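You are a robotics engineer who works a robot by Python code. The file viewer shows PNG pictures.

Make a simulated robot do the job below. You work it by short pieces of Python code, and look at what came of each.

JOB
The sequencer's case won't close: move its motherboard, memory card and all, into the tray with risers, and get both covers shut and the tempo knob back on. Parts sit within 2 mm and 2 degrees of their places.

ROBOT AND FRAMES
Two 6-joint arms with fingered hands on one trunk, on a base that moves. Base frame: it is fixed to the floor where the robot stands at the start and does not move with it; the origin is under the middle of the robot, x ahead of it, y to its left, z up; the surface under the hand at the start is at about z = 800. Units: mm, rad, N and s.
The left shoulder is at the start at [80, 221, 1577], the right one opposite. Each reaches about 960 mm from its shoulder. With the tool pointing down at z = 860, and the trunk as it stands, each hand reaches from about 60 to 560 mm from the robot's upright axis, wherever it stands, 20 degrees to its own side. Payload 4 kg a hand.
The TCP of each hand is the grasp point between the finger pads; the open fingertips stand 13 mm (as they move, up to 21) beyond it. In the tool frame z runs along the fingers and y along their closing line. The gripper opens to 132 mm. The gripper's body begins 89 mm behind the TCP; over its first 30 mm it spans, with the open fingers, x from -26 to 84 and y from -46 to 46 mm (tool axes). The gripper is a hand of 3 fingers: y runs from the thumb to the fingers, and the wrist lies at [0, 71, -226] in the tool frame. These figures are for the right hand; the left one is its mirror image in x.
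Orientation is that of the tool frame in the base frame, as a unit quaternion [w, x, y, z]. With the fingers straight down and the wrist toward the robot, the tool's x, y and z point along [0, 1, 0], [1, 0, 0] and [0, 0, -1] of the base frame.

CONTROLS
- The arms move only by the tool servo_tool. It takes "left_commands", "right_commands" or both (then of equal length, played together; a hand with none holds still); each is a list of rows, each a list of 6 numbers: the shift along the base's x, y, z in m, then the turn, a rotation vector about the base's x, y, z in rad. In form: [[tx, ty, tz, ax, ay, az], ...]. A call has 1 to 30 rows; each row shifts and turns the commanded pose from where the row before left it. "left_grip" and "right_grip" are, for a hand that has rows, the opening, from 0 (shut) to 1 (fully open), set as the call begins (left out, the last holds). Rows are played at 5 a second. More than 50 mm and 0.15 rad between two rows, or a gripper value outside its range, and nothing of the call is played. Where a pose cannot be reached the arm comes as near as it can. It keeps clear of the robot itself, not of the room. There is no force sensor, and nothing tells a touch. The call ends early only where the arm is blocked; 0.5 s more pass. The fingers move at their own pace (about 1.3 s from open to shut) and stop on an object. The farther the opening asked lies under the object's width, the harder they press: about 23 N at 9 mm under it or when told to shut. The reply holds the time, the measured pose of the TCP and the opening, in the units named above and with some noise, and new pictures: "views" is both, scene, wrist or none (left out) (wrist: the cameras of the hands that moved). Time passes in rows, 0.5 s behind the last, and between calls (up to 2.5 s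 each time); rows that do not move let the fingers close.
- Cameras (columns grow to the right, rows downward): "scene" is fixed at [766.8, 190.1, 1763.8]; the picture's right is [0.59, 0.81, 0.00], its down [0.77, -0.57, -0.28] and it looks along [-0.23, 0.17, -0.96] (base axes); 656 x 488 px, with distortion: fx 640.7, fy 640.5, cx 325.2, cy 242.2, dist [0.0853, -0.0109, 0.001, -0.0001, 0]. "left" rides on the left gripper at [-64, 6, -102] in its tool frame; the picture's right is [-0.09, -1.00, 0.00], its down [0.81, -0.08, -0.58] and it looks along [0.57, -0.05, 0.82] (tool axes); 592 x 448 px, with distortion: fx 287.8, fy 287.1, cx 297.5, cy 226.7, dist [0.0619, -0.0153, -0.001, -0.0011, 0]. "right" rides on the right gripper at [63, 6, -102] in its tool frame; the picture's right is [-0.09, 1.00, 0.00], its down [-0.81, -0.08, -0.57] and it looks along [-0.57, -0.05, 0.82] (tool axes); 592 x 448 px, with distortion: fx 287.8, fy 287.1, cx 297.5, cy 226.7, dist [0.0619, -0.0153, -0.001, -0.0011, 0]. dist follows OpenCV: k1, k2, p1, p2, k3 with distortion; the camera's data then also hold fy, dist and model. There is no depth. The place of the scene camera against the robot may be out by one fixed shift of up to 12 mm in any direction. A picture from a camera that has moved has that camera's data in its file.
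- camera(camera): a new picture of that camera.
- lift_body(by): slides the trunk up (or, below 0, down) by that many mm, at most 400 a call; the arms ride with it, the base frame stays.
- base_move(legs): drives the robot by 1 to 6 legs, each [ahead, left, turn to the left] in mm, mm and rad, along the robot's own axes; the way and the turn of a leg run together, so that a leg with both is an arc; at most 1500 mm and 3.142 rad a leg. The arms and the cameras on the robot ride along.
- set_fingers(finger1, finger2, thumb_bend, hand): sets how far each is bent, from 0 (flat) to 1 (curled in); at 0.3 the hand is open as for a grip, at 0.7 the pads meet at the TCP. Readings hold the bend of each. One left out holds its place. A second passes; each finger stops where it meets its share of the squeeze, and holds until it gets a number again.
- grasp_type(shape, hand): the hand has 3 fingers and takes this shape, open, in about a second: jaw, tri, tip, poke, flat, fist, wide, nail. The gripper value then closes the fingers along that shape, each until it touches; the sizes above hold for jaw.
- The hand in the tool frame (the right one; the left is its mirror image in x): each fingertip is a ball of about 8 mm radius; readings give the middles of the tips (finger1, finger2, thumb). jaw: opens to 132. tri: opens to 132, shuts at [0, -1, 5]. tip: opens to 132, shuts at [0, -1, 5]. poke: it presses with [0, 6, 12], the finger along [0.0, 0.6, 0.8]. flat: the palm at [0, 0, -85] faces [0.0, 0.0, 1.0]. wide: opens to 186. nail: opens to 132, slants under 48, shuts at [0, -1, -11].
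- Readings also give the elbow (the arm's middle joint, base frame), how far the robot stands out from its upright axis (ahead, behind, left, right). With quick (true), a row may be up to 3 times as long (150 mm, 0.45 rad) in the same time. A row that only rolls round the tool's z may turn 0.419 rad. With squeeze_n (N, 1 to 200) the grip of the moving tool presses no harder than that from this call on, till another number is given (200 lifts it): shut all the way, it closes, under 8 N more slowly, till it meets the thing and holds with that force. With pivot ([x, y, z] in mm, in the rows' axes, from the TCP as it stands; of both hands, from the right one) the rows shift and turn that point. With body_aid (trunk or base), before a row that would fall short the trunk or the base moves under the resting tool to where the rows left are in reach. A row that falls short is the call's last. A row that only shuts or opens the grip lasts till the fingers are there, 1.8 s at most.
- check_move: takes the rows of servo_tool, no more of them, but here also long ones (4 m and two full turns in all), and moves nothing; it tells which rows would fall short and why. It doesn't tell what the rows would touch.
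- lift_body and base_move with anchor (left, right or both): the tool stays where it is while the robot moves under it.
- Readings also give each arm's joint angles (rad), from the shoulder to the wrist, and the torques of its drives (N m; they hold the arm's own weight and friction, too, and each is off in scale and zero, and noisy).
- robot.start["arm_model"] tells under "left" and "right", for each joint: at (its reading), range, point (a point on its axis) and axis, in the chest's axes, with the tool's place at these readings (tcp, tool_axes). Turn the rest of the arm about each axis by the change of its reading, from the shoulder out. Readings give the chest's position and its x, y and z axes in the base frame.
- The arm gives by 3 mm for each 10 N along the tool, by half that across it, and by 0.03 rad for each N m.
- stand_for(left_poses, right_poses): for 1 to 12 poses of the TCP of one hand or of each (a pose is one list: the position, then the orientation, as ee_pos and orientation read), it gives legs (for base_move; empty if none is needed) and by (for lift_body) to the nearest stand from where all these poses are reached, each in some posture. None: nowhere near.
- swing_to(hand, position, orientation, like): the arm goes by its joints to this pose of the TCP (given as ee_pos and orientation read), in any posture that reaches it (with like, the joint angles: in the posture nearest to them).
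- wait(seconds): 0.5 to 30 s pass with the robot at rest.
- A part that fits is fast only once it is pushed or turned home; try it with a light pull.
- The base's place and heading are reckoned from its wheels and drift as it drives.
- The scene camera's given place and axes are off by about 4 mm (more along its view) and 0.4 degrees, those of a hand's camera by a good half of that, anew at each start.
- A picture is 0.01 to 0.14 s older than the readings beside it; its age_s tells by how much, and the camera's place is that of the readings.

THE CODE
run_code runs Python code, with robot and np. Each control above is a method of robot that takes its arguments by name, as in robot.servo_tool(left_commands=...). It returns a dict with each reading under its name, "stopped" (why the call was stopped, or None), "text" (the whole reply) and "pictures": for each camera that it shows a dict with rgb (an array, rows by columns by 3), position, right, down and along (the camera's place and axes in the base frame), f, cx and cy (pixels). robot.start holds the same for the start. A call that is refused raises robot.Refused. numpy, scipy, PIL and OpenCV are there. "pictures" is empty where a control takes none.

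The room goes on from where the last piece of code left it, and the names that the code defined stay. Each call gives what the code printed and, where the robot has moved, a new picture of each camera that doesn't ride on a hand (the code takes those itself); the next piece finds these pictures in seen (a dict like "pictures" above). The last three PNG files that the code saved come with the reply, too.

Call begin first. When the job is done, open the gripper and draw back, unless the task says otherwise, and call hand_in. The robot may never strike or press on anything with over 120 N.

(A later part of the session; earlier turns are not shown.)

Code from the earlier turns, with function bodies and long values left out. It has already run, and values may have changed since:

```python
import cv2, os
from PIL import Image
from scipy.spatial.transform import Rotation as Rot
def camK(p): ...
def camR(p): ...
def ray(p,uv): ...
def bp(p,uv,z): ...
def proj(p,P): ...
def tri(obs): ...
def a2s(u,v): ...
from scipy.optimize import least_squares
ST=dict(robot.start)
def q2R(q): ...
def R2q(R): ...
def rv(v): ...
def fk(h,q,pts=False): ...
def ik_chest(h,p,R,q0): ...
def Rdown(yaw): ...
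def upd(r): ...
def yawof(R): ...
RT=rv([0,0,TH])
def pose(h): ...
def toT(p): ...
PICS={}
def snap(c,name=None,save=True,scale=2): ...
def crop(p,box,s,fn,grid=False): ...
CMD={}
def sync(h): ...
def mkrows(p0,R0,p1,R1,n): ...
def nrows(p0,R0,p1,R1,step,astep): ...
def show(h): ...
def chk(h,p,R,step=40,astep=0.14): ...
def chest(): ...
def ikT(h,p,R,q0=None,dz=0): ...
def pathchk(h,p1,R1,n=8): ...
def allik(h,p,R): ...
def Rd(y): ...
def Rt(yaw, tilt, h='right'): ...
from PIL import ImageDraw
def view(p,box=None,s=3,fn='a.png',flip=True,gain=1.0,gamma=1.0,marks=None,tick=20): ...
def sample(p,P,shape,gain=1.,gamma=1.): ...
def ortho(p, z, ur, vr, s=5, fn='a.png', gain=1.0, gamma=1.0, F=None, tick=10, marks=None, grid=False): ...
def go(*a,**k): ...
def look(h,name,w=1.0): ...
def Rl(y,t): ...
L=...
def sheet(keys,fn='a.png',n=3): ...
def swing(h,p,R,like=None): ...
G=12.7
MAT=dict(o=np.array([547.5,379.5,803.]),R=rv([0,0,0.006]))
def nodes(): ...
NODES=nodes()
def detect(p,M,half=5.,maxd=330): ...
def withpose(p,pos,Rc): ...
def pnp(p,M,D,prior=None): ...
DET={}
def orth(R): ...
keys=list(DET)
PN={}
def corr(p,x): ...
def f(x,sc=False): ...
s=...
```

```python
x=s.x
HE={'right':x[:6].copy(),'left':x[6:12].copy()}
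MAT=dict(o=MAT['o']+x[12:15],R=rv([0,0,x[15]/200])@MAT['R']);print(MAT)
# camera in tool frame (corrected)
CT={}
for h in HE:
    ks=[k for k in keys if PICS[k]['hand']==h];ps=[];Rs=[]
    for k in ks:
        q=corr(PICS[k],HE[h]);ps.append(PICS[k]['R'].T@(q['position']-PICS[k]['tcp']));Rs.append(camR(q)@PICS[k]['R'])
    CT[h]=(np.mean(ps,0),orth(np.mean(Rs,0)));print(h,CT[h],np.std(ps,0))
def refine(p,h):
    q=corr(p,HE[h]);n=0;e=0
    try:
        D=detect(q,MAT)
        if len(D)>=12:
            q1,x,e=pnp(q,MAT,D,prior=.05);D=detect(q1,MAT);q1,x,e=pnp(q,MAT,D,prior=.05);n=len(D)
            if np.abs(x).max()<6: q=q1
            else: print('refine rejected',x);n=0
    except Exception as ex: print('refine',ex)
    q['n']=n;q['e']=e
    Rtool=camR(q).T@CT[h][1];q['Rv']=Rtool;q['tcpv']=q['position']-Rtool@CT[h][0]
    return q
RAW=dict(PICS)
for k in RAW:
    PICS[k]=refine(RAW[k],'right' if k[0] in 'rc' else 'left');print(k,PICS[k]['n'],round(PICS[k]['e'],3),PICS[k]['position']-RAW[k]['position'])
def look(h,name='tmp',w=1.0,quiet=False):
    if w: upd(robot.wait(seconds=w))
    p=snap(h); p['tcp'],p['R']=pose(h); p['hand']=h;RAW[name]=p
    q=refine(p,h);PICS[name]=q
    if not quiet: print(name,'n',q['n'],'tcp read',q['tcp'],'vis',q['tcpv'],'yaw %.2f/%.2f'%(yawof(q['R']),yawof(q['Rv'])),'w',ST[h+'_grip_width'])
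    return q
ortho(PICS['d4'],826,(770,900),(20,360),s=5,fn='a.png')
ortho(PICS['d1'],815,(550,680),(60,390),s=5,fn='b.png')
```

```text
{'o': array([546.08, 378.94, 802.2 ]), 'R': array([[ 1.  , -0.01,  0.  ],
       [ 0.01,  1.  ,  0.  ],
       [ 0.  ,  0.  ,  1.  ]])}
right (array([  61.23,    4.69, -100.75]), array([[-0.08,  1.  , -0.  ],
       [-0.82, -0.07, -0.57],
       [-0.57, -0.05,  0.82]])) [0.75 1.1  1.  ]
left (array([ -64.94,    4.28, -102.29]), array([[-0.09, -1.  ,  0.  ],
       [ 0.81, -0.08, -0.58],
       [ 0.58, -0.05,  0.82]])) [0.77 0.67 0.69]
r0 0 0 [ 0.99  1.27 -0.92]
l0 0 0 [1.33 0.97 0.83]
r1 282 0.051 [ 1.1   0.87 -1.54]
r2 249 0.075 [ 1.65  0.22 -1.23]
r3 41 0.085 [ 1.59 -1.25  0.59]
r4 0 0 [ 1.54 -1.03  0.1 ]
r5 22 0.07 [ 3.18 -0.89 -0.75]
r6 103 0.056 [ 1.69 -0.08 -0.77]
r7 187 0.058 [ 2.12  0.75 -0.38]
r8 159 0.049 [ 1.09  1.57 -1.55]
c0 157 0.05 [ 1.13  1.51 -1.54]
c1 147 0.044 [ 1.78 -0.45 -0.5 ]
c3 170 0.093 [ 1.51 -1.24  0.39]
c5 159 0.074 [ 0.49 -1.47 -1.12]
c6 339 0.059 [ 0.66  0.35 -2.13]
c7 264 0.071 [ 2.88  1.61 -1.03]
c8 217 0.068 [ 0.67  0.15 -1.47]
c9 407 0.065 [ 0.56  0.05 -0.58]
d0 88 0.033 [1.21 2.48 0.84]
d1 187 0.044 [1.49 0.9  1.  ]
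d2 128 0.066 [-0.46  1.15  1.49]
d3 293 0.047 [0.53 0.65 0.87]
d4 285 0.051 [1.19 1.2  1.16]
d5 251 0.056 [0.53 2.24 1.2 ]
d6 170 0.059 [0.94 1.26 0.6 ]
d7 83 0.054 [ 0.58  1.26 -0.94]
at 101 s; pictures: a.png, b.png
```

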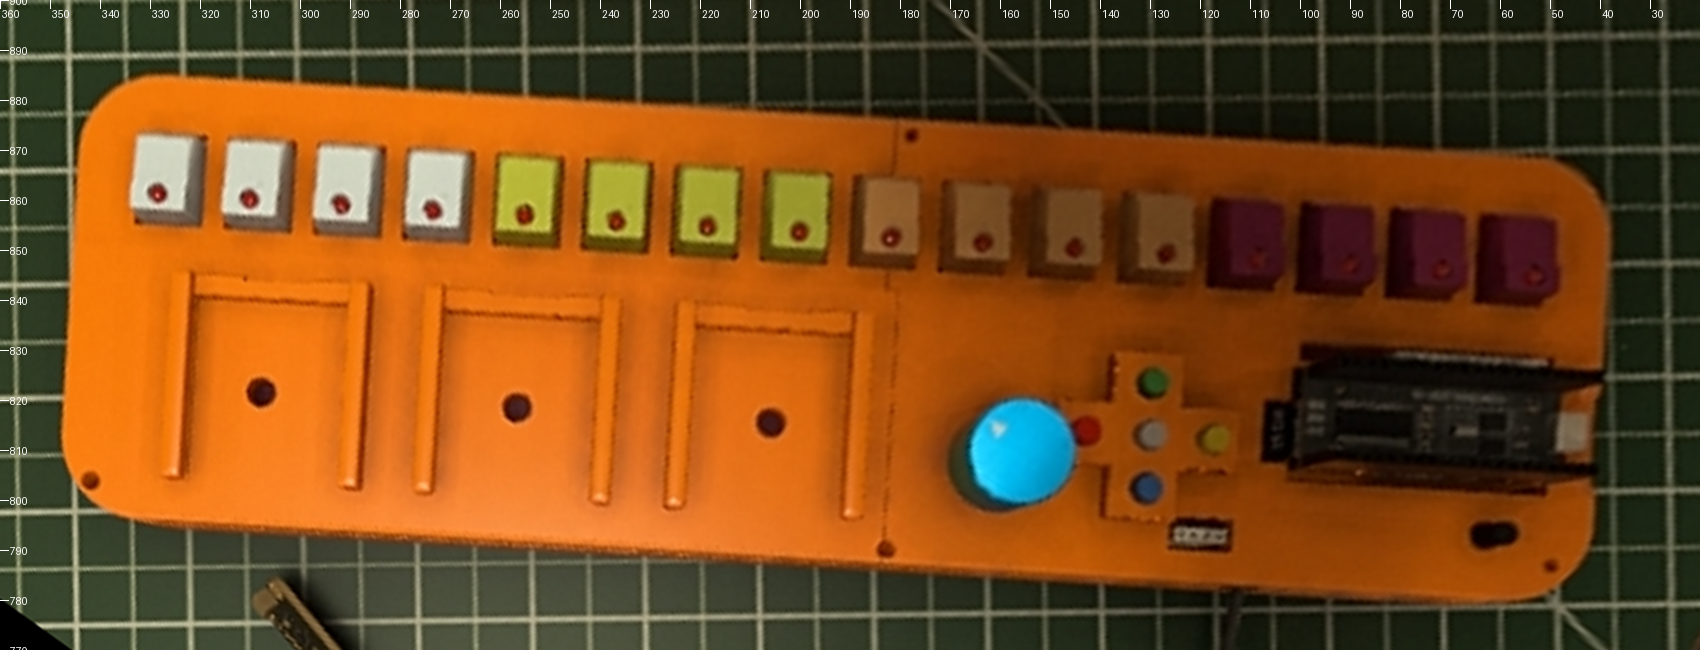

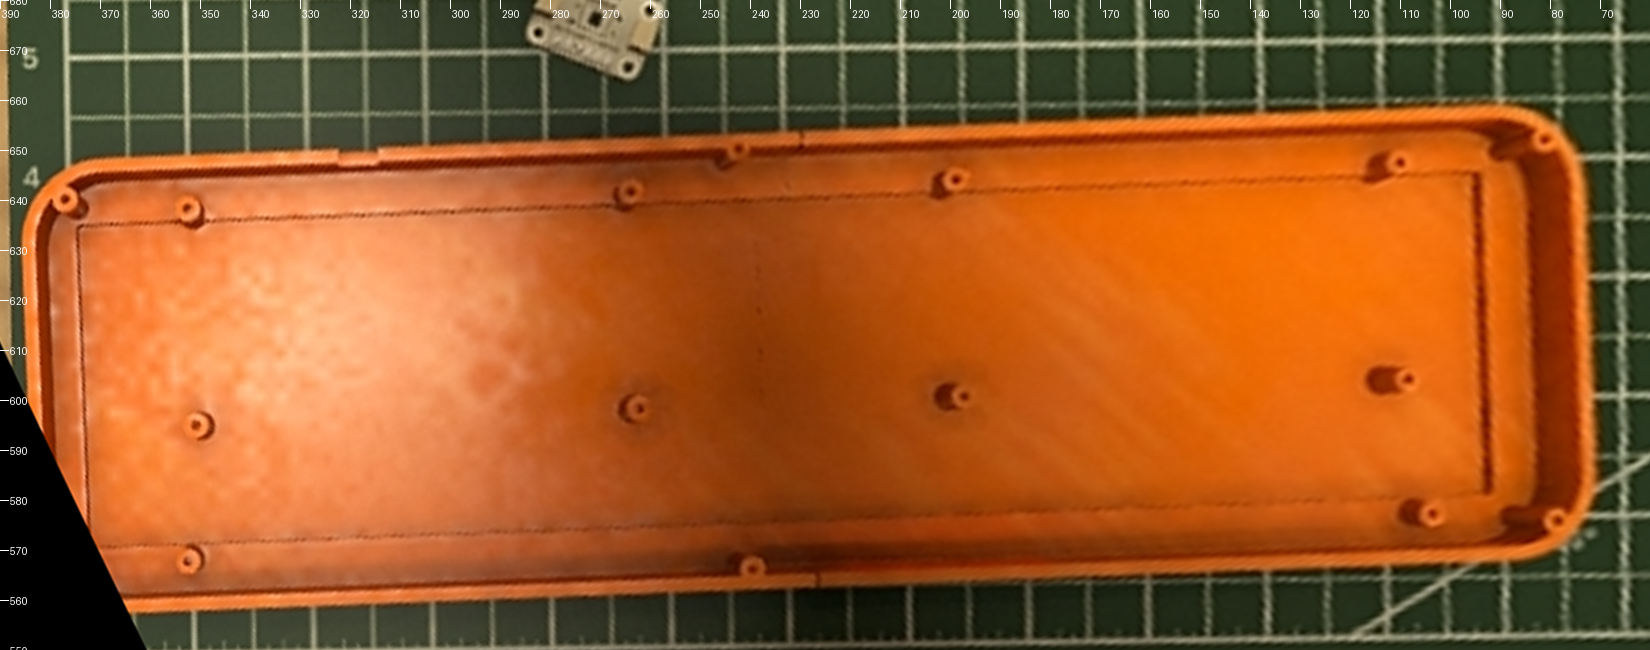

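```python
def patch(p,c,r,s=.25):
    t=np.arange(-r,r+.01,s);A,B=np.meshgrid(t,t,indexing='ij');P=np.c_[c[0]-A.ravel(),c[1]-B.ravel(),np.full(A.size,c[2])]
    uv=proj(p,P).astype(np.float32).reshape(A.shape+(2,));H,W=p['rgb'].shape[:2]
    if uv.min()<0 or uv[...,0].max()>W-1 or uv[...,1].max()>H-1 or (np.array(c)-p['position'])@p['along']<10: return None
    return cv2.remap(p['rgb'].astype(np.float32),uv[...,0],uv[...,1],cv2.INTER_CUBIC)
def zfind(ref,uvz,others,r=3,zr=8):
    p=PICS[ref];d=np.array(uvz,float)-p['position'];out=[]
    for k in others:
        best=(-2,None)
        for z in np.arange(uvz[2]-zr,uvz[2]+zr,.2):
            c=p['position']+d*(z-p['position'][2])/d[2]
            a=patch(p,c,r);b=patch(PICS[k],c,r)
            if a is None or b is None: continue
            a=(a-a.mean((0,1))).ravel();b=(b-b.mean((0,1))).ravel();n=a@b/np.sqrt(a@a*(b@b)+1e-9)
            if n>best[0]: best=(n,c)
        if best[1] is not None: out.append((k,round(float(best[0]),2),best[1]))
    return out
def zf(ref,uvz,others,th=.75,**k):
    o=[x for x in zfind(ref,uvz,others,**k) if x[1]>th]
    return (np.median([x[2] for x in o],0),[(x[0],round(float(x[2][2]),1)) for x in o]) if o else None
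O=['c5','c6','c7','c8','r2','d5','d6','r6']
for n,c in [('holeA corner',(787,50,826)),('hole mid near',(790.3,183,826)),('hole mid far',(873,178,826)),('holeB corner',(804,342,826)),('B hole',(818.5,256.7,826)),('dpad',(813,130,826)),('knob mark',(814.3,160.3,826)),('led',(857,255,826)),('jst',(793,120,826)),('usb',(814,46,826))]:
    print(n,zf('d4',c,O,zr=18 if n in('knob mark','usb') else 8,r=2.5))
O=['c0','c1','c3','r7','r8','d0','d2','d3']
for n,c in [('boss',(640.3,376.5,815)),('boss',(650.3,242.3,815)),('boss',(566.5,239.5,815)),('boss',(652.2,81.2,815)),('boss',(576,78.8,815)),('riser',(595,350.8,815)),('riser',(598.3,262.2,815)),('riser',(600.8,197.3,815)),('riser',(604.3,108.5,815)),('riser',(638,352.2,815)),('riser',(641.8,264,815)),('riser',(644.2,198.8,815)),('riser',(647.7,110.2,815)),('riser',(577.3,103.7,815)),('riser',(568,352.2,815))]:
    print(n,zf('d1',c,O,r=1.6,zr=9,th=.6))
TIPS={}
for sh in('jaw','tip','tri','nail'):
    upd(robot.grasp_type(shape=sh,hand='right'));TIPS[sh]=[]
    for g in(1,.8,.7,.6,.45,.3,.2,.1,0):
        r=upd(robot.servo_tool(right_commands=[[0.]*6],right_grip=g))
        TIPS[sh].append((g,r['right_grip_width'],r['right_fingertips']));print(sh,g,r['right_grip_width'],r['right_fingertips'],r['right_bend'])
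upd(robot.grasp_type(shape='jaw',hand='right'))
```

```text
holeA corner (array([787.11,  48.53, 824.4 ]), [('c6', 824.4), ('c7', 824.4), ('r2', 824.4), ('d5', 824.0), ('r6', 824.2)])
hole mid near (array([790.37, 182.75, 825.1 ]), [('c5', 824.0), ('c6', 825.2), ('c7', 825.0), ('c8', 825.2), ('r2', 825.0), ('d5', 825.2), ('d6', 825.0), ('r6', 825.2)])
hole mid far (array([873.87, 177.46, 824.2 ]), [('c5', 824.0), ('c6', 824.2), ('c7', 824.2), ('c8', 824.6), ('r2', 824.2), ('d5', 824.0), ('d6', 824.4)])
holeB corner (array([804.15, 342.49, 825.  ]), [('c5', 825.4), ('c7', 824.8), ('c8', 824.6), ('d5', 825.0), ('d6', 825.0)])
B hole (array([818.72, 256.78, 825.  ]), [('c5', 825.6), ('c6', 825.0), ('c7', 825.0), ('c8', 824.8), ('d5', 825.0), ('d6', 825.2)])
dpad (array([812.6 , 131.12, 828.1 ]), [('c5', 827.4), ('d5', 828.8)])
knob mark (array([810.84, 167.05, 843.4 ]), [('c5', 842.6), ('c6', 843.4), ('c7', 843.4), ('c8', 843.4), ('r2', 843.2)])
led (array([855.42, 254.73, 829.9 ]), [('c5', 829.4), ('c6', 830.0), ('c7', 830.0), ('c8', 830.2), ('d5', 829.8), ('d6', 829.6)])
jst (array([793.15, 119.07, 824.4 ]), [('c5', 822.8), ('c6', 824.4), ('c7', 822.2), ('r2', 824.8), ('d5', 824.4), ('d6', 825.8), ('r6', 824.6)])
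usb (array([813.13,  50.14, 830.4 ]), [('c6', 830.4), ('c7', 830.4), ('r2', 830.6), ('d5', 829.2), ('r6', 830.2)])
boss (array([639.99, 376.09, 816.3 ]), [('c0', 816.8), ('c1', 816.2), ('r7', 817.0), ('r8', 816.4), ('d0', 816.2), ('d2', 816.0)])
boss (array([649.93, 242.77, 816.3 ]), [('c0', 816.4), ('c1', 816.8), ('c3', 816.4), ('r7', 816.2), ('r8', 816.2), ('d0', 815.8), ('d2', 816.6), ('d3', 816.2)])
boss (array([566.66, 239.95, 816.2 ]), [('c0', 816.2), ('c1', 816.2), ('r7', 816.4), ('r8', 816.2), ('d0', 815.8), ('d2', 816.0)])
boss (array([651.85,  82.61, 816.2 ]), [('c3', 816.2), ('r7', 816.2), ('d3', 816.2)])
boss (array([576.11,  80.34, 816.3 ]), [('c3', 816.4), ('r7', 816.2), ('d0', 816.0), ('d3', 816.4)])
riser (array([595.02, 351.28, 812.4 ]), [('c0', 812.4), ('c1', 812.2), ('r7', 813.0), ('r8', 812.6), ('d0', 812.4), ('d2', 812.0)])
riser (array([598.36, 261.57, 812.6 ]), [('c0', 812.6), ('c1', 812.8), ('c3', 812.6), ('r7', 812.6), ('r8', 812.6), ('d0', 811.8), ('d2', 812.0)])
riser (array([600.9 , 195.77, 812.4 ]), [('c0', 812.2), ('c1', 812.4), ('c3', 812.4), ('r7', 812.4), ('r8', 812.4), ('d0', 811.6), ('d2', 812.4), ('d3', 812.2)])
riser (array([604.45, 105.6 , 812.2 ]), [('c3', 812.4), ('r7', 812.2), ('d3', 812.2)])
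riser (array([638.58, 352.7 , 812.4 ]), [('c0', 812.6), ('c1', 812.0), ('r8', 812.4), ('d0', 812.8), ('d2', 811.8)])
riser (array([642.46, 263.32, 812.3 ]), [('c0', 812.4), ('c1', 812.2), ('c3', 812.4), ('r7', 812.4), ('r8', 812.6), ('d0', 812.2), ('d2', 812.2), ('d3', 812.2)])
riser (array([644.86, 197.29, 812.4 ]), [('c0', 812.4), ('c1', 812.6), ('c3', 812.4), ('r7', 812.4), ('r8', 812.4), ('d0', 812.0), ('d2', 812.4), ('d3', 812.4)])
riser (array([648.41, 107.53, 812.4 ]), [('c3', 812.4), ('r7', 812.4), ('d0', 813.4), ('d2', 812.2), ('d3', 812.4)])
riser (array([577.09, 100.95, 812.4 ]), [('c3', 812.4), ('r7', 812.4), ('d0', 813.0), ('d3', 812.4)])
riser (array([567.69, 352.66, 812.6 ]), [('c0', 812.6), ('c1', 812.2), ('r7', 812.6), ('r8', 812.6), ('d0', 812.8)])
jaw 1 131.3 [[12.1, 74.1, 4.9], [-12.0, 74.3, 4.7], [-0.7, -74.7, 3.6]] [0.3, 0.3, 0.3]
jaw 0.8 107.1 [[12.3, 60.3, 6.6], [-12.4, 60.0, 5.7], [-0.3, -61.9, 5.7]] [0.38, 0.38, 0.37]
jaw 0.7 93.5 [[12.1, 53.4, 5.0], [-12.0, 53.9, 4.6], [0.1, -54.8, 3.7]] [0.42, 0.42, 0.42]
jaw 0.6 79.2 [[11.6, 47.8, 5.1], [-11.5, 46.5, 5.5], [0.4, -48.1, 3.1]] [0.46, 0.46, 0.46]
jaw 0.45 58.9 [[12.3, 37.3, 5.0], [-11.4, 36.9, 5.3], [-0.4, -38.9, 3.9]] [0.52, 0.52, 0.52]
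jaw 0.3 39.1 [[12.1, 28.2, 4.5], [-11.9, 26.9, 4.6], [0.0, -28.2, 4.2]] [0.58, 0.58, 0.58]
jaw 0.2 25.4 [[12.5, 21.1, 5.1], [-12.1, 20.0, 4.9], [-0.2, -23.1, 4.3]] [0.62, 0.63, 0.62]
jaw 0.1 11.6 [[12.1, 10.3, 4.1], [-11.2, 11.6, 3.7], [-0.2, -10.4, 1.8]] [0.69, 0.68, 0.68]
jaw 0 0.0 [[11.4, 2.1, 3.6], [-12.2, 2.2, 4.3], [-0.1, -2.2, 1.4]] [0.73, 0.73, 0.74]
tip 1 131.7 [[12.2, 72.2, 4.9], [-13.0, 73.8, 4.8], [0.2, -74.9, 3.4]] [0.3, 0.3, 0.29]
tip 0.8 104.6 [[12.3, 57.1, 6.3], [-11.7, 56.8, 6.7], [0.5, -56.4, 5.6]] [0.4, 0.4, 0.38]
tip 0.7 91.1 [[11.6, 54.2, 5.1], [-11.8, 54.2, 5.0], [0.3, -54.4, 4.3]] [0.42, 0.42, 0.43]
tip 0.6 77.8 [[12.0, 46.5, 4.7], [-11.9, 47.1, 5.0], [-0.6, -47.7, 4.5]] [0.46, 0.46, 0.47]
tip 0.45 58.6 [[12.0, 38.1, 5.7], [-12.2, 37.9, 5.6], [-0.5, -38.4, 4.4]] [0.52, 0.52, 0.52]
tip 0.3 36.8 [[11.8, 25.3, 4.0], [-12.4, 25.2, 3.7], [0.5, -25.3, 3.0]] [0.6, 0.6, 0.59]
tip 0.2 24.4 [[12.1, 20.3, 5.0], [-12.1, 19.9, 4.9], [0.4, -21.3, 4.1]] [0.63, 0.63, 0.62]
tip 0.1 13.4 [[12.0, 13.9, 5.6], [-11.7, 14.6, 5.3], [-0.5, -14.4, 4.2]] [0.67, 0.66, 0.66]
tip 0 0.0 [[12.2, 0.2, 4.3], [-12.4, 2.1, 4.3], [0.6, -2.7, 1.9]] [0.73, 0.73, 0.74]
tri 1 131.7 [[12.0, 74.1, 5.3], [-11.8, 73.7, 4.7], [0.1, -75.1, 3.7]] [0.3, 0.3, 0.29]
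tri 0.8 104.3 [[12.5, 59.3, 5.3], [-12.3, 59.9, 5.6], [-0.6, -60.8, 3.3]] [0.39, 0.38, 0.38]
tri 0.7 90.6 [[11.6, 51.7, 5.9], [-11.8, 53.7, 6.4], [0.4, -52.4, 5.6]] [0.43, 0.43, 0.43]
tri 0.6 79.4 [[11.2, 46.5, 4.8], [-12.5, 46.6, 4.5], [-0.6, -47.8, 5.6]] [0.46, 0.46, 0.46]
tri 0.45 59.0 [[11.9, 37.3, 4.8], [-11.9, 38.1, 5.4], [-1.1, -38.0, 3.2]] [0.52, 0.52, 0.52]
tri 0.3 38.0 [[11.9, 28.7, 5.7], [-11.4, 28.3, 6.2], [0.3, -28.7, 3.9]] [0.58, 0.58, 0.58]
tri 0.2 25.5 [[11.3, 20.9, 5.1], [-11.8, 21.0, 6.2], [0.8, -22.0, 3.6]] [0.62, 0.62, 0.62]
tri 0.1 12.4 [[12.1, 10.1, 3.6], [-11.7, 8.0, 3.0], [-0.2, -9.5, 1.5]] [0.7, 0.7, 0.67]
tri 0 0.0 [[12.5, 2.7, 4.2], [-11.7, 3.7, 4.1], [0.8, -0.7, 1.3]] [0.72, 0.72, 0.72]
nail 1 131.7 [[12.9, 73.0, 6.0], [-11.5, 74.7, 5.2], [0.2, -75.3, 4.0]] [0.3, 0.3, 0.3]
nail 0.8 104.5 [[12.7, 59.7, 5.8], [-12.5, 61.2, 4.9], [0.3, -61.6, 3.9]] [0.38, 0.38, 0.39]
nail 0.7 90.8 [[12.4, 53.6, 6.1], [-12.6, 52.8, 5.6], [0.0, -52.7, 3.7]] [0.42, 0.43, 0.43]
nail 0.6 78.7 [[12.0, 47.1, 5.0], [-12.8, 46.4, 5.5], [0.3, -49.4, 4.0]] [0.46, 0.46, 0.46]
nail 0.45 59.5 [[12.3, 37.0, -3.4], [-12.5, 37.0, -1.8], [0.4, -37.4, -3.6]] [0.54, 0.54, 0.48]
nail 0.3 40.2 [[12.5, 27.5, -11.1], [-12.0, 28.2, -10.4], [0.1, -29.7, -12.6]] [0.62, 0.62, 0.48]
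nail 0.2 26.8 [[12.6, 21.2, -10.7], [-11.8, 19.9, -10.9], [0.4, -21.2, -13.7]] [0.67, 0.67, 0.48]
nail 0.1 14.1 [[12.0, 14.1, -12.1], [-11.7, 15.5, -10.9], [0.2, -15.1, -12.9]] [0.72, 0.72, 0.52]
nail 0 0.1 [[11.8, 2.1, -12.7], [-12.7, 2.5, -13.5], [-0.1, -1.6, -15.1]] [0.78, 0.78, 0.63]
at 146 s; pictures: scene
```

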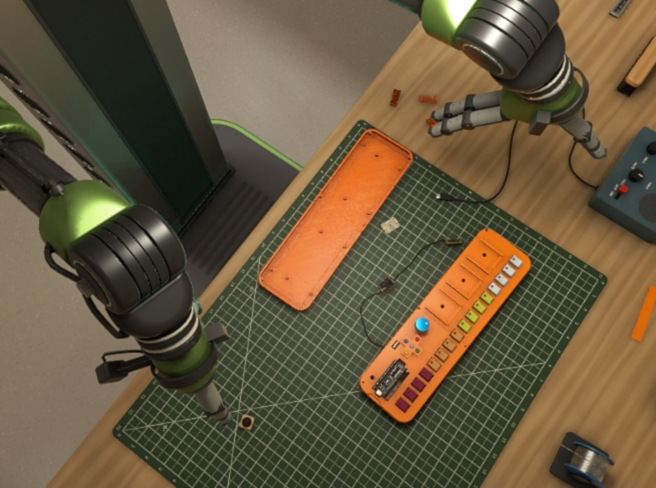

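```python
def Fr(u,v,deg): return (np.array([u,v,0.]),rv([0,0,np.radians(deg)]))
def toF(F,P): return (np.array(P,float)-F[0])@F[1]
def frF(F,P): return np.array(P,float)@F[1].T+F[0]
def side(p,F,axis,val,ar,zr,s=10,fn=None,gamma=.8,gain=1.):
    a=ar[1]-(np.arange(int((ar[1]-ar[0])*s))+.5)/s; z=zr[1]-(np.arange(int((zr[1]-zr[0])*s))+.5)/s
    Z,A=np.meshgrid(z,a,indexing='ij');c=np.full(Z.size,val)
    P=np.c_[c,A.ravel(),Z.ravel()] if axis=='x' else np.c_[A.ravel(),c,Z.ravel()]
    im=Image.fromarray(sample(p,frF(F,P),Z.shape,gain,gamma));dr=ImageDraw.Draw(im)
    for k in range(int(np.ceil(zr[0]/2))*2,int(zr[1])+1,2):
        y=(zr[1]-k)*s;dr.line([0,y,8,y],fill='white');dr.text((10,y-5),str(k),fill='white')
    for k in range(int(np.ceil(ar[0]/10))*10,int(ar[1])+1,10):
        x=(ar[1]-k)*s;dr.line([x,0,x,8],fill='white');dr.text((x+2,8),str(k),fill='white')
    if fn: im.save(fn)
    return im
def vst(ims,fn='a.png'):
    W=max(i.width for i in ims);o=Image.new('RGB',(W,sum(i.height+4 for i in ims)));y=0
    for i in ims: o.paste(i,(0,y));y+=i.height+4
    o.save(fn);return o
def hst(ims,fn='a.png'):
    H=max(i.height for i in ims);o=Image.new('RGB',(sum(i.width+4 for i in ims),H));x=0
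    for i in ims: o.paste(i,(x,0));x+=i.width+4
    if fn: o.save(fn)
    return o
FN=Fr(608.2,228.4,182.314); FO=Fr(833.2,193.2,-3.318)
print(toF(FN,[[639.99,376.09,0],[649.93,242.77,0],[566.66,239.95,0],[651.85,82.61,0],[576.11,80.34,0]]))
print(toF(FO,[[787.11,48.53,0],[790.37,182.75,0],[873.87,177.46,0],[804.15,342.49,0]]))
vst([ortho(PICS['d1'],816.2,(-52,52),(-165,165),s=5,fn=None,F=FN),ortho(PICS['r7'],816.2,(-52,52),(-165,165),s=5,fn=None,F=FN),ortho(PICS['d4'],824.3,(-52,52),(-165,165),s=5,fn=None,F=FO)])
vst([side(PICS['r3'],FO,'x',-45,(-160,10),(798,846)),side(PICS['r5'],FO,'x',-45,(-10,160),(798,836)),side(PICS['r6'],FO,'y',-155,(-50,50),(798,836))],'b.png')
```

```text
[[ -37.73 -146.29    0.  ]
 [ -42.28  -12.67    0.  ]
 [  41.04  -13.22    0.  ]
 [ -37.73  147.43    0.  ]
 [  38.04  146.64    0.  ]]
[[ -37.64 -147.1     0.  ]
 [ -42.15  -12.91    0.  ]
 [  41.51  -13.36    0.  ]
 [ -37.64  147.36    0.  ]]
at 146 s; pictures: a.png, b.png
```

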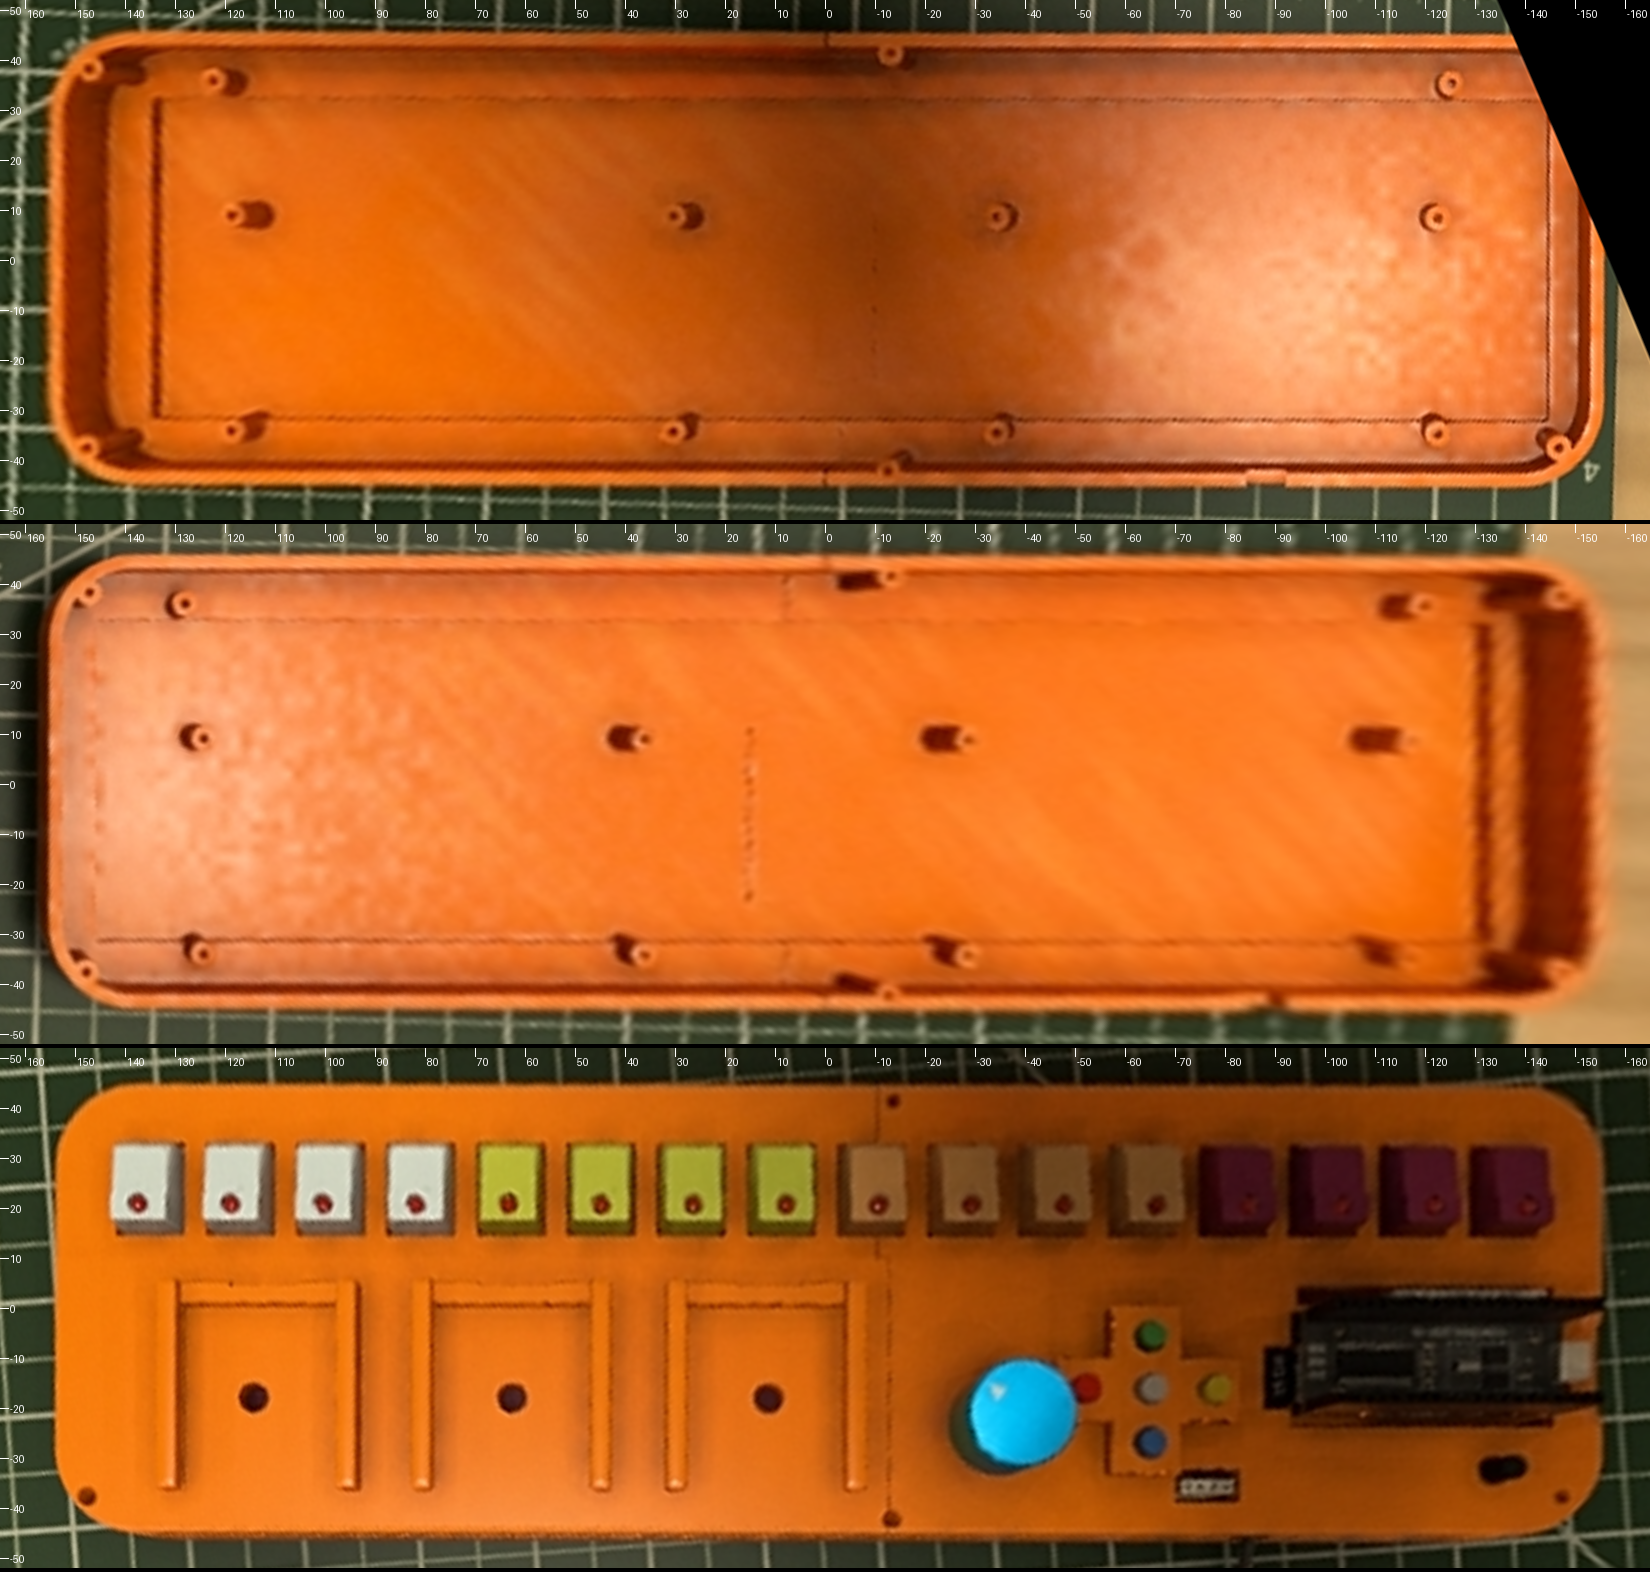

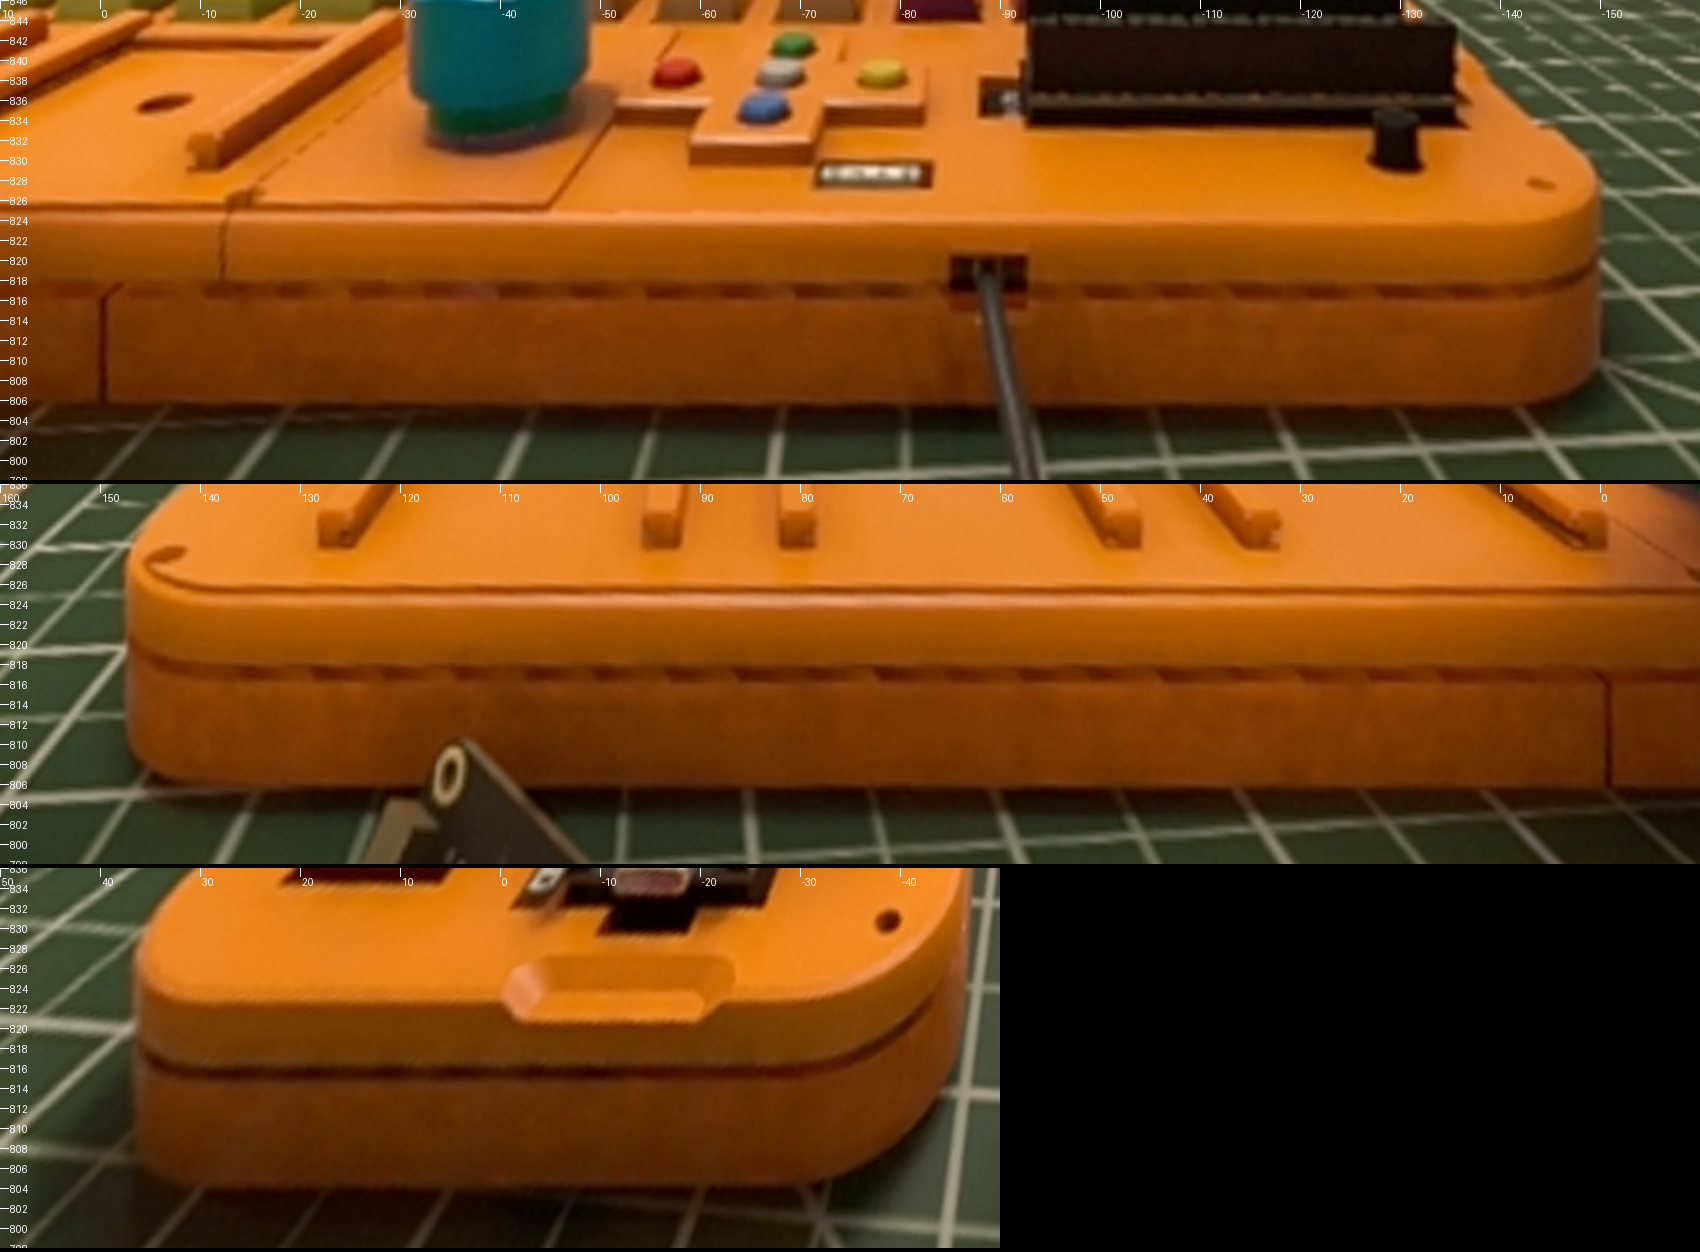

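```python
hst([ortho(PICS[k],843.3,(-36,-6),(-50,-18),s=14,fn=None,F=FO,tick=5,grid=True) for k in('d4','c6','c7','r2')])
c,C=chest();print(c,yawof(C)-90)
def yawrange(h,p,dz):
    out=[]
    for y in range(-20,361,20):
        best=-1
        for q0 in([0,.3,0,1.6,-.5,-1.5,-1.5],[0,.3,0,1.6,.5,-1.5,1.5],[0,.3,0,1.6,0,-1.8,0]):
            q,e,m=ikT(h,p,Rd(y),q0,dz=dz)
            if e<2e-3: best=max(best,m)
        out.append('%d:%s'%(y,'--' if best<0 else '%.2f'%best))
    return ' '.join(out)
for dz in(0,85):
  for p in([608,312,828],[608,228,828],[608,157,828],[608,228,900],[830,110,828],[830,193,828],[720,193,900]):
    print(dz,p,yawrange('right',p,dz))
```

```text
[ 278.09  203.59 1496.4 ] 1.651209709698378
0 [608, 312, 828] -20:0.25 0:0.10 20:-- 40:-- 60:-- 80:-- 100:0.06 120:0.20 140:0.38 160:0.59 180:0.81 200:0.73 220:0.24 240:0.06 260:0.59 280:0.88 300:0.66 320:0.44 340:0.25 360:0.10
0 [608, 228, 828] -20:0.14 0:-- 20:-- 40:-- 60:-- 80:-- 100:0.06 120:0.23 140:0.43 160:0.65 180:0.89 200:0.57 220:0.01 240:0.31 260:0.80 280:0.77 300:0.53 320:0.32 340:0.14 360:--
0 [608, 157, 828] -20:0.04 0:-- 20:-- 40:-- 60:-- 80:-- 100:0.12 120:0.30 140:0.52 160:0.76 180:0.77 200:0.35 220:0.02 240:0.60 260:0.79 280:0.64 300:0.41 320:0.21 340:0.04 360:--
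0 [608, 228, 900] -20:-- 0:-- 20:-- 40:-- 60:-- 80:-- 100:-- 120:0.06 140:0.26 160:0.49 180:0.66 200:0.47 220:-- 240:0.25 260:0.64 280:0.60 300:0.37 320:0.15 340:-- 360:--
0 [830, 110, 828] -20:0.16 0:0.13 20:0.13 40:0.14 60:0.19 80:0.30 100:0.45 120:0.63 140:0.84 160:0.77 180:0.29 200:0.00 220:0.54 240:0.95 260:0.74 280:0.54 300:0.37 320:0.24 340:0.16 360:0.13
0 [830, 193, 828] -20:0.30 0:-- 20:-- 40:-- 60:-- 80:0.35 100:0.44 120:0.59 140:0.78 160:0.96 180:0.53 200:-- 220:0.32 240:0.80 260:0.87 280:0.67 300:0.50 320:0.37 340:0.30 360:--
0 [720, 193, 900] -20:-- 0:-- 20:-- 40:-- 60:-- 80:-- 100:0.05 120:0.24 140:0.46 160:0.67 180:0.56 200:0.12 220:0.10 240:0.54 260:0.68 280:0.47 300:0.25 320:0.06 340:-- 360:--
85 [608, 312, 828] -20:0.51 0:0.40 20:0.34 40:0.33 60:0.33 80:0.33 100:0.38 120:0.47 140:0.61 160:0.80 180:0.82 200:0.86 220:0.36 240:0.13 260:0.77 280:1.10 300:0.87 320:0.67 340:0.51 360:0.40
85 [608, 228, 828] -20:0.37 0:0.25 20:0.18 40:0.15 60:0.16 80:0.21 100:0.31 120:0.45 140:0.63 160:0.85 180:0.95 200:0.74 220:0.06 240:0.44 260:0.98 280:0.97 300:0.73 320:0.53 340:0.37 360:0.25
85 [608, 157, 828] -20:0.28 0:0.17 20:0.11 40:0.10 60:0.14 80:0.22 100:0.34 120:0.51 140:0.71 160:0.95 180:0.89 200:0.48 220:0.07 240:0.77 260:0.92 280:0.83 300:0.61 320:0.42 340:0.28 360:0.17
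85 [608, 228, 900] -20:0.17 0:0.03 20:-- 40:-- 60:-- 80:-- 100:0.10 120:0.26 140:0.46 160:0.68 180:0.92 200:0.59 220:0.02 240:0.33 260:0.82 280:0.80 300:0.56 320:0.35 340:0.17 360:0.03
85 [830, 110, 828] -20:-- 0:-- 20:-- 40:-- 60:-- 80:-- 100:-- 120:0.54 140:0.73 160:0.85 180:0.45 200:0.06 220:0.75 240:0.80 260:0.66 280:0.39 300:-- 320:-- 340:-- 360:--
85 [830, 193, 828] -20:-- 0:-- 20:-- 40:-- 60:-- 80:-- 100:-- 120:-- 140:0.33 160:0.61 180:0.72 200:0.05 220:0.51 240:0.67 260:0.49 280:-- 300:-- 320:-- 340:-- 360:--
85 [720, 193, 900] -20:0.13 0:0.03 20:-- 40:-- 60:0.03 80:0.12 100:0.26 120:0.44 140:0.65 160:0.88 180:0.69 200:0.17 220:0.15 240:0.67 260:0.89 280:0.66 300:0.45 320:0.27 340:0.13 360:0.03
at 146 s; pictures: a.png
```

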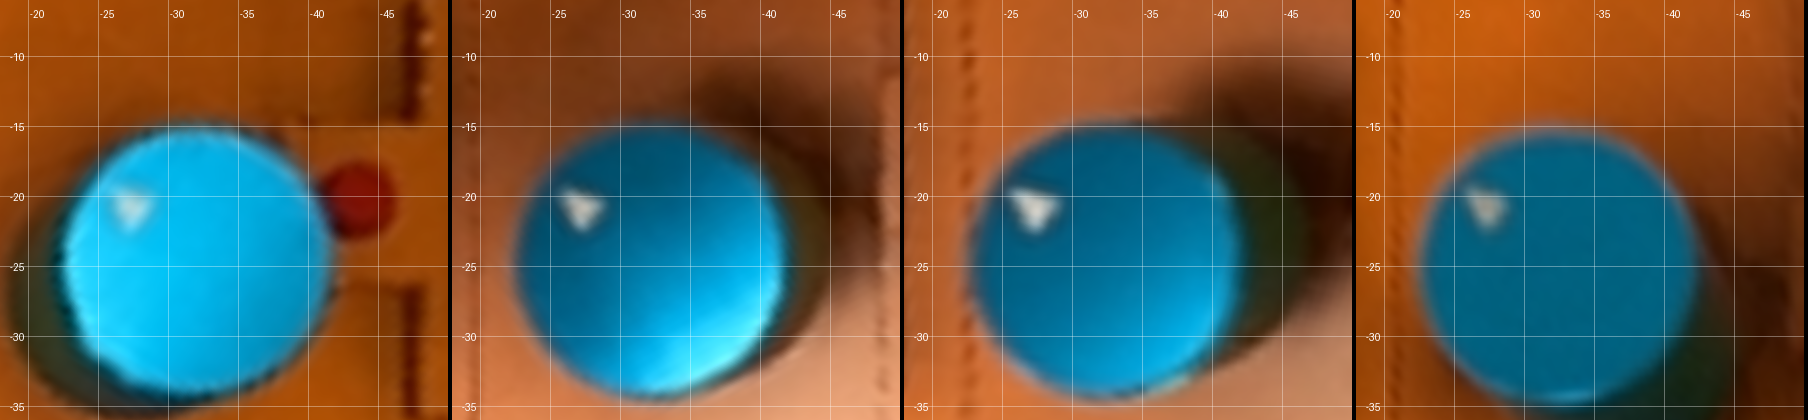

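```python
for k in keys:
    p=RAW[k];q=PICS[k]
    print(k,p['R'].T@(p['position']-p['tcp']),Rot.from_matrix(orth(camR(p))@p['R']).as_rotvec()*1000,'vis-read',q['tcpv']-p['tcp'],Rot.from_matrix(q['Rv']@p['R'].T).as_rotvec()*1000)
```

```text
c0 [  63.61    4.11 -102.26] [  463.64   507.15 -1605.65] vis-read [ 0.86 -0.93 -0.08] [-0.03  1.75  0.48]
c1 [  62.77    6.6  -101.56] [  462.92   506.35 -1603.79] vis-read [-0.65  0.53  0.26] [0.16 0.88 1.43]
c3 [  62.39    6.96 -100.75] [  463.48   506.56 -1605.37] vis-read [ 0.42  1.2  -0.01] [ 1.46 -0.13  0.67]
c5 [  60.98    7.13 -101.63] [  463.65   506.44 -1606.09] vis-read [ 0.42  1.02 -0.3 ] [0.01 0.3  0.23]
c6 [  62.97    4.08 -103.86] [  462.61   505.71 -1606.52] vis-read [ 0.41 -0.33  1.39] [ 1.    0.55 -0.22]
c7 [  62.96    5.51 -101.11] [  460.84   507.56 -1604.67] vis-read [ 1.79  0.27 -0.23] [-0.19 -1.13  0.25]
c8 [  62.21    5.43 -101.79] [  463.22   509.18 -1606.76] vis-read [ 0.09 -0.39 -0.17] [ 0.67 -1.59 -1.24]
c9 [  61.87    5.86 -100.36] [  461.68   510.47 -1604.3 ] vis-read [-0.48  0.14 -0.92] [-1.45 -2.35 -0.77]
d0 [ -63.54    6.62 -101.99] [ 463.37 -508.03 1605.83] vis-read [-0.35  0.33  0.6 ] [-0.47 -1.1   0.73]
d1 [ -64.05    6.29 -101.97] [ 465.08 -508.8  1606.4 ] vis-read [-0.16 -0.7   0.52] [-1.51  0.13 -0.4 ]
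d2 [-64.96   6.03 -99.89] [ 463.34 -508.51 1608.61] vis-read [-0.58 -0.58 -0.8 ] [-0.16 -1.04  0.53]
d3 [ -63.26    5.63 -101.45] [ 464.18 -508.38 1607.34] vis-read [ 0.08 -1.33 -0.32] [ 0.41  1.68 -0.72]
d4 [ -63.97    4.86 -101.97] [ 462.33 -507.37 1603.58] vis-read [1.2  0.2  0.53] [ 0.55  2.04 -2.11]
d5 [ -62.81    4.58 -101.77] [ 464.66 -506.68 1608.05] vis-read [0.73 0.34 0.25] [0.58 2.3  1.13]
d6 [ -65.29    5.92 -100.86] [ 463.32 -509.62 1607.82] vis-read [-0.3   0.6  -0.81] [ 0.   -1.58  1.41]
d7 [ -64.11    5.19 -101.8 ] [ 464.28 -509.58 1607.39] vis-read [ 0.33  0.06 -0.83] [-0.36 -0.72  1.33]
at 146 s; pictures: none, as the robot has not moved
```

```python
OFF={h:(np.zeros(3),np.eye(3)) for h in('left','right')}  # CMD = true + OFF
def gt(h,p=None,R=None,d=None,**k):
    # go in true coordinates
    o,Ro=OFF[h]
    return go(h,None if p is None else np.array(p,float)+o,None if R is None else Ro@R,d=d,**k)
def cal(h,name='tmp',w=1.0,quiet=False):
    q=look(h,name,w,quiet)
    if q['n']>=12:
        OFF[h]=(CMD[h][0]-q['tcpv'],CMD[h][1]@q['Rv'].T)
        if not quiet: print('   off',OFF[h][0],np.degrees(Rot.from_matrix(OFF[h][1]).as_rotvec()))
    return q
def tp(h): return CMD[h][0]-OFF[h][0],OFF[h][1].T@CMD[h][1]
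YO=180-3.318
KN=frF(FO,[-24.6,-32.2,0]);print(KN)
RK=Rd(YO)
go('right',[720,60,960],RK,grip=.33,quiet=True)
pk=KN-RK@[0,2,0]
gt('right',pk+[0,0,875],RK,quiet=True)
cal('right','k0')
upd(robot.grasp_type(shape='jaw',hand='left'))
RH=Rl(203,22)
go('left',[830,330,930],RH,grip=0,quiet=True)
look('left','h0')
tips=np.array(ST['left_fingertips'])@RH.T;print(tips)
view(PICS['k0'],s=2,fn='a.png');view(PICS['h0'],s=2,fn='b.png')
```

```text
[806.78 162.48   0.  ]
k0 n 125 tcp read [810.2  162.84 873.6 ] vis [810.21 162.32 873.74] yaw 176.96/176.92 w 43.9
   off [-1.44  0.04  1.26] [-0.04 -0.18 -0.24]
left pos [833.22 330.12 930.7 ] yaw -157.1 z [ 0.15 -0.35 -0.93] w 101.3 q [-0.15, 0.01, 0.0, 1.723, -0.086, -0.955, -2.459]
  err [3.22 0.12 0.7 ]
h0 n 151 tcp read [833.19 330.34 930.5 ] vis [833.26 330.41 928.87] yaw -157.15/-157.14 w 72.5
[[-46.07 -10.23  -8.65]
 [-37.25 -29.97   0.31]
 [ 40.45  15.28  -4.04]]
at 154 s; pictures: scene, a.png, b.png
```

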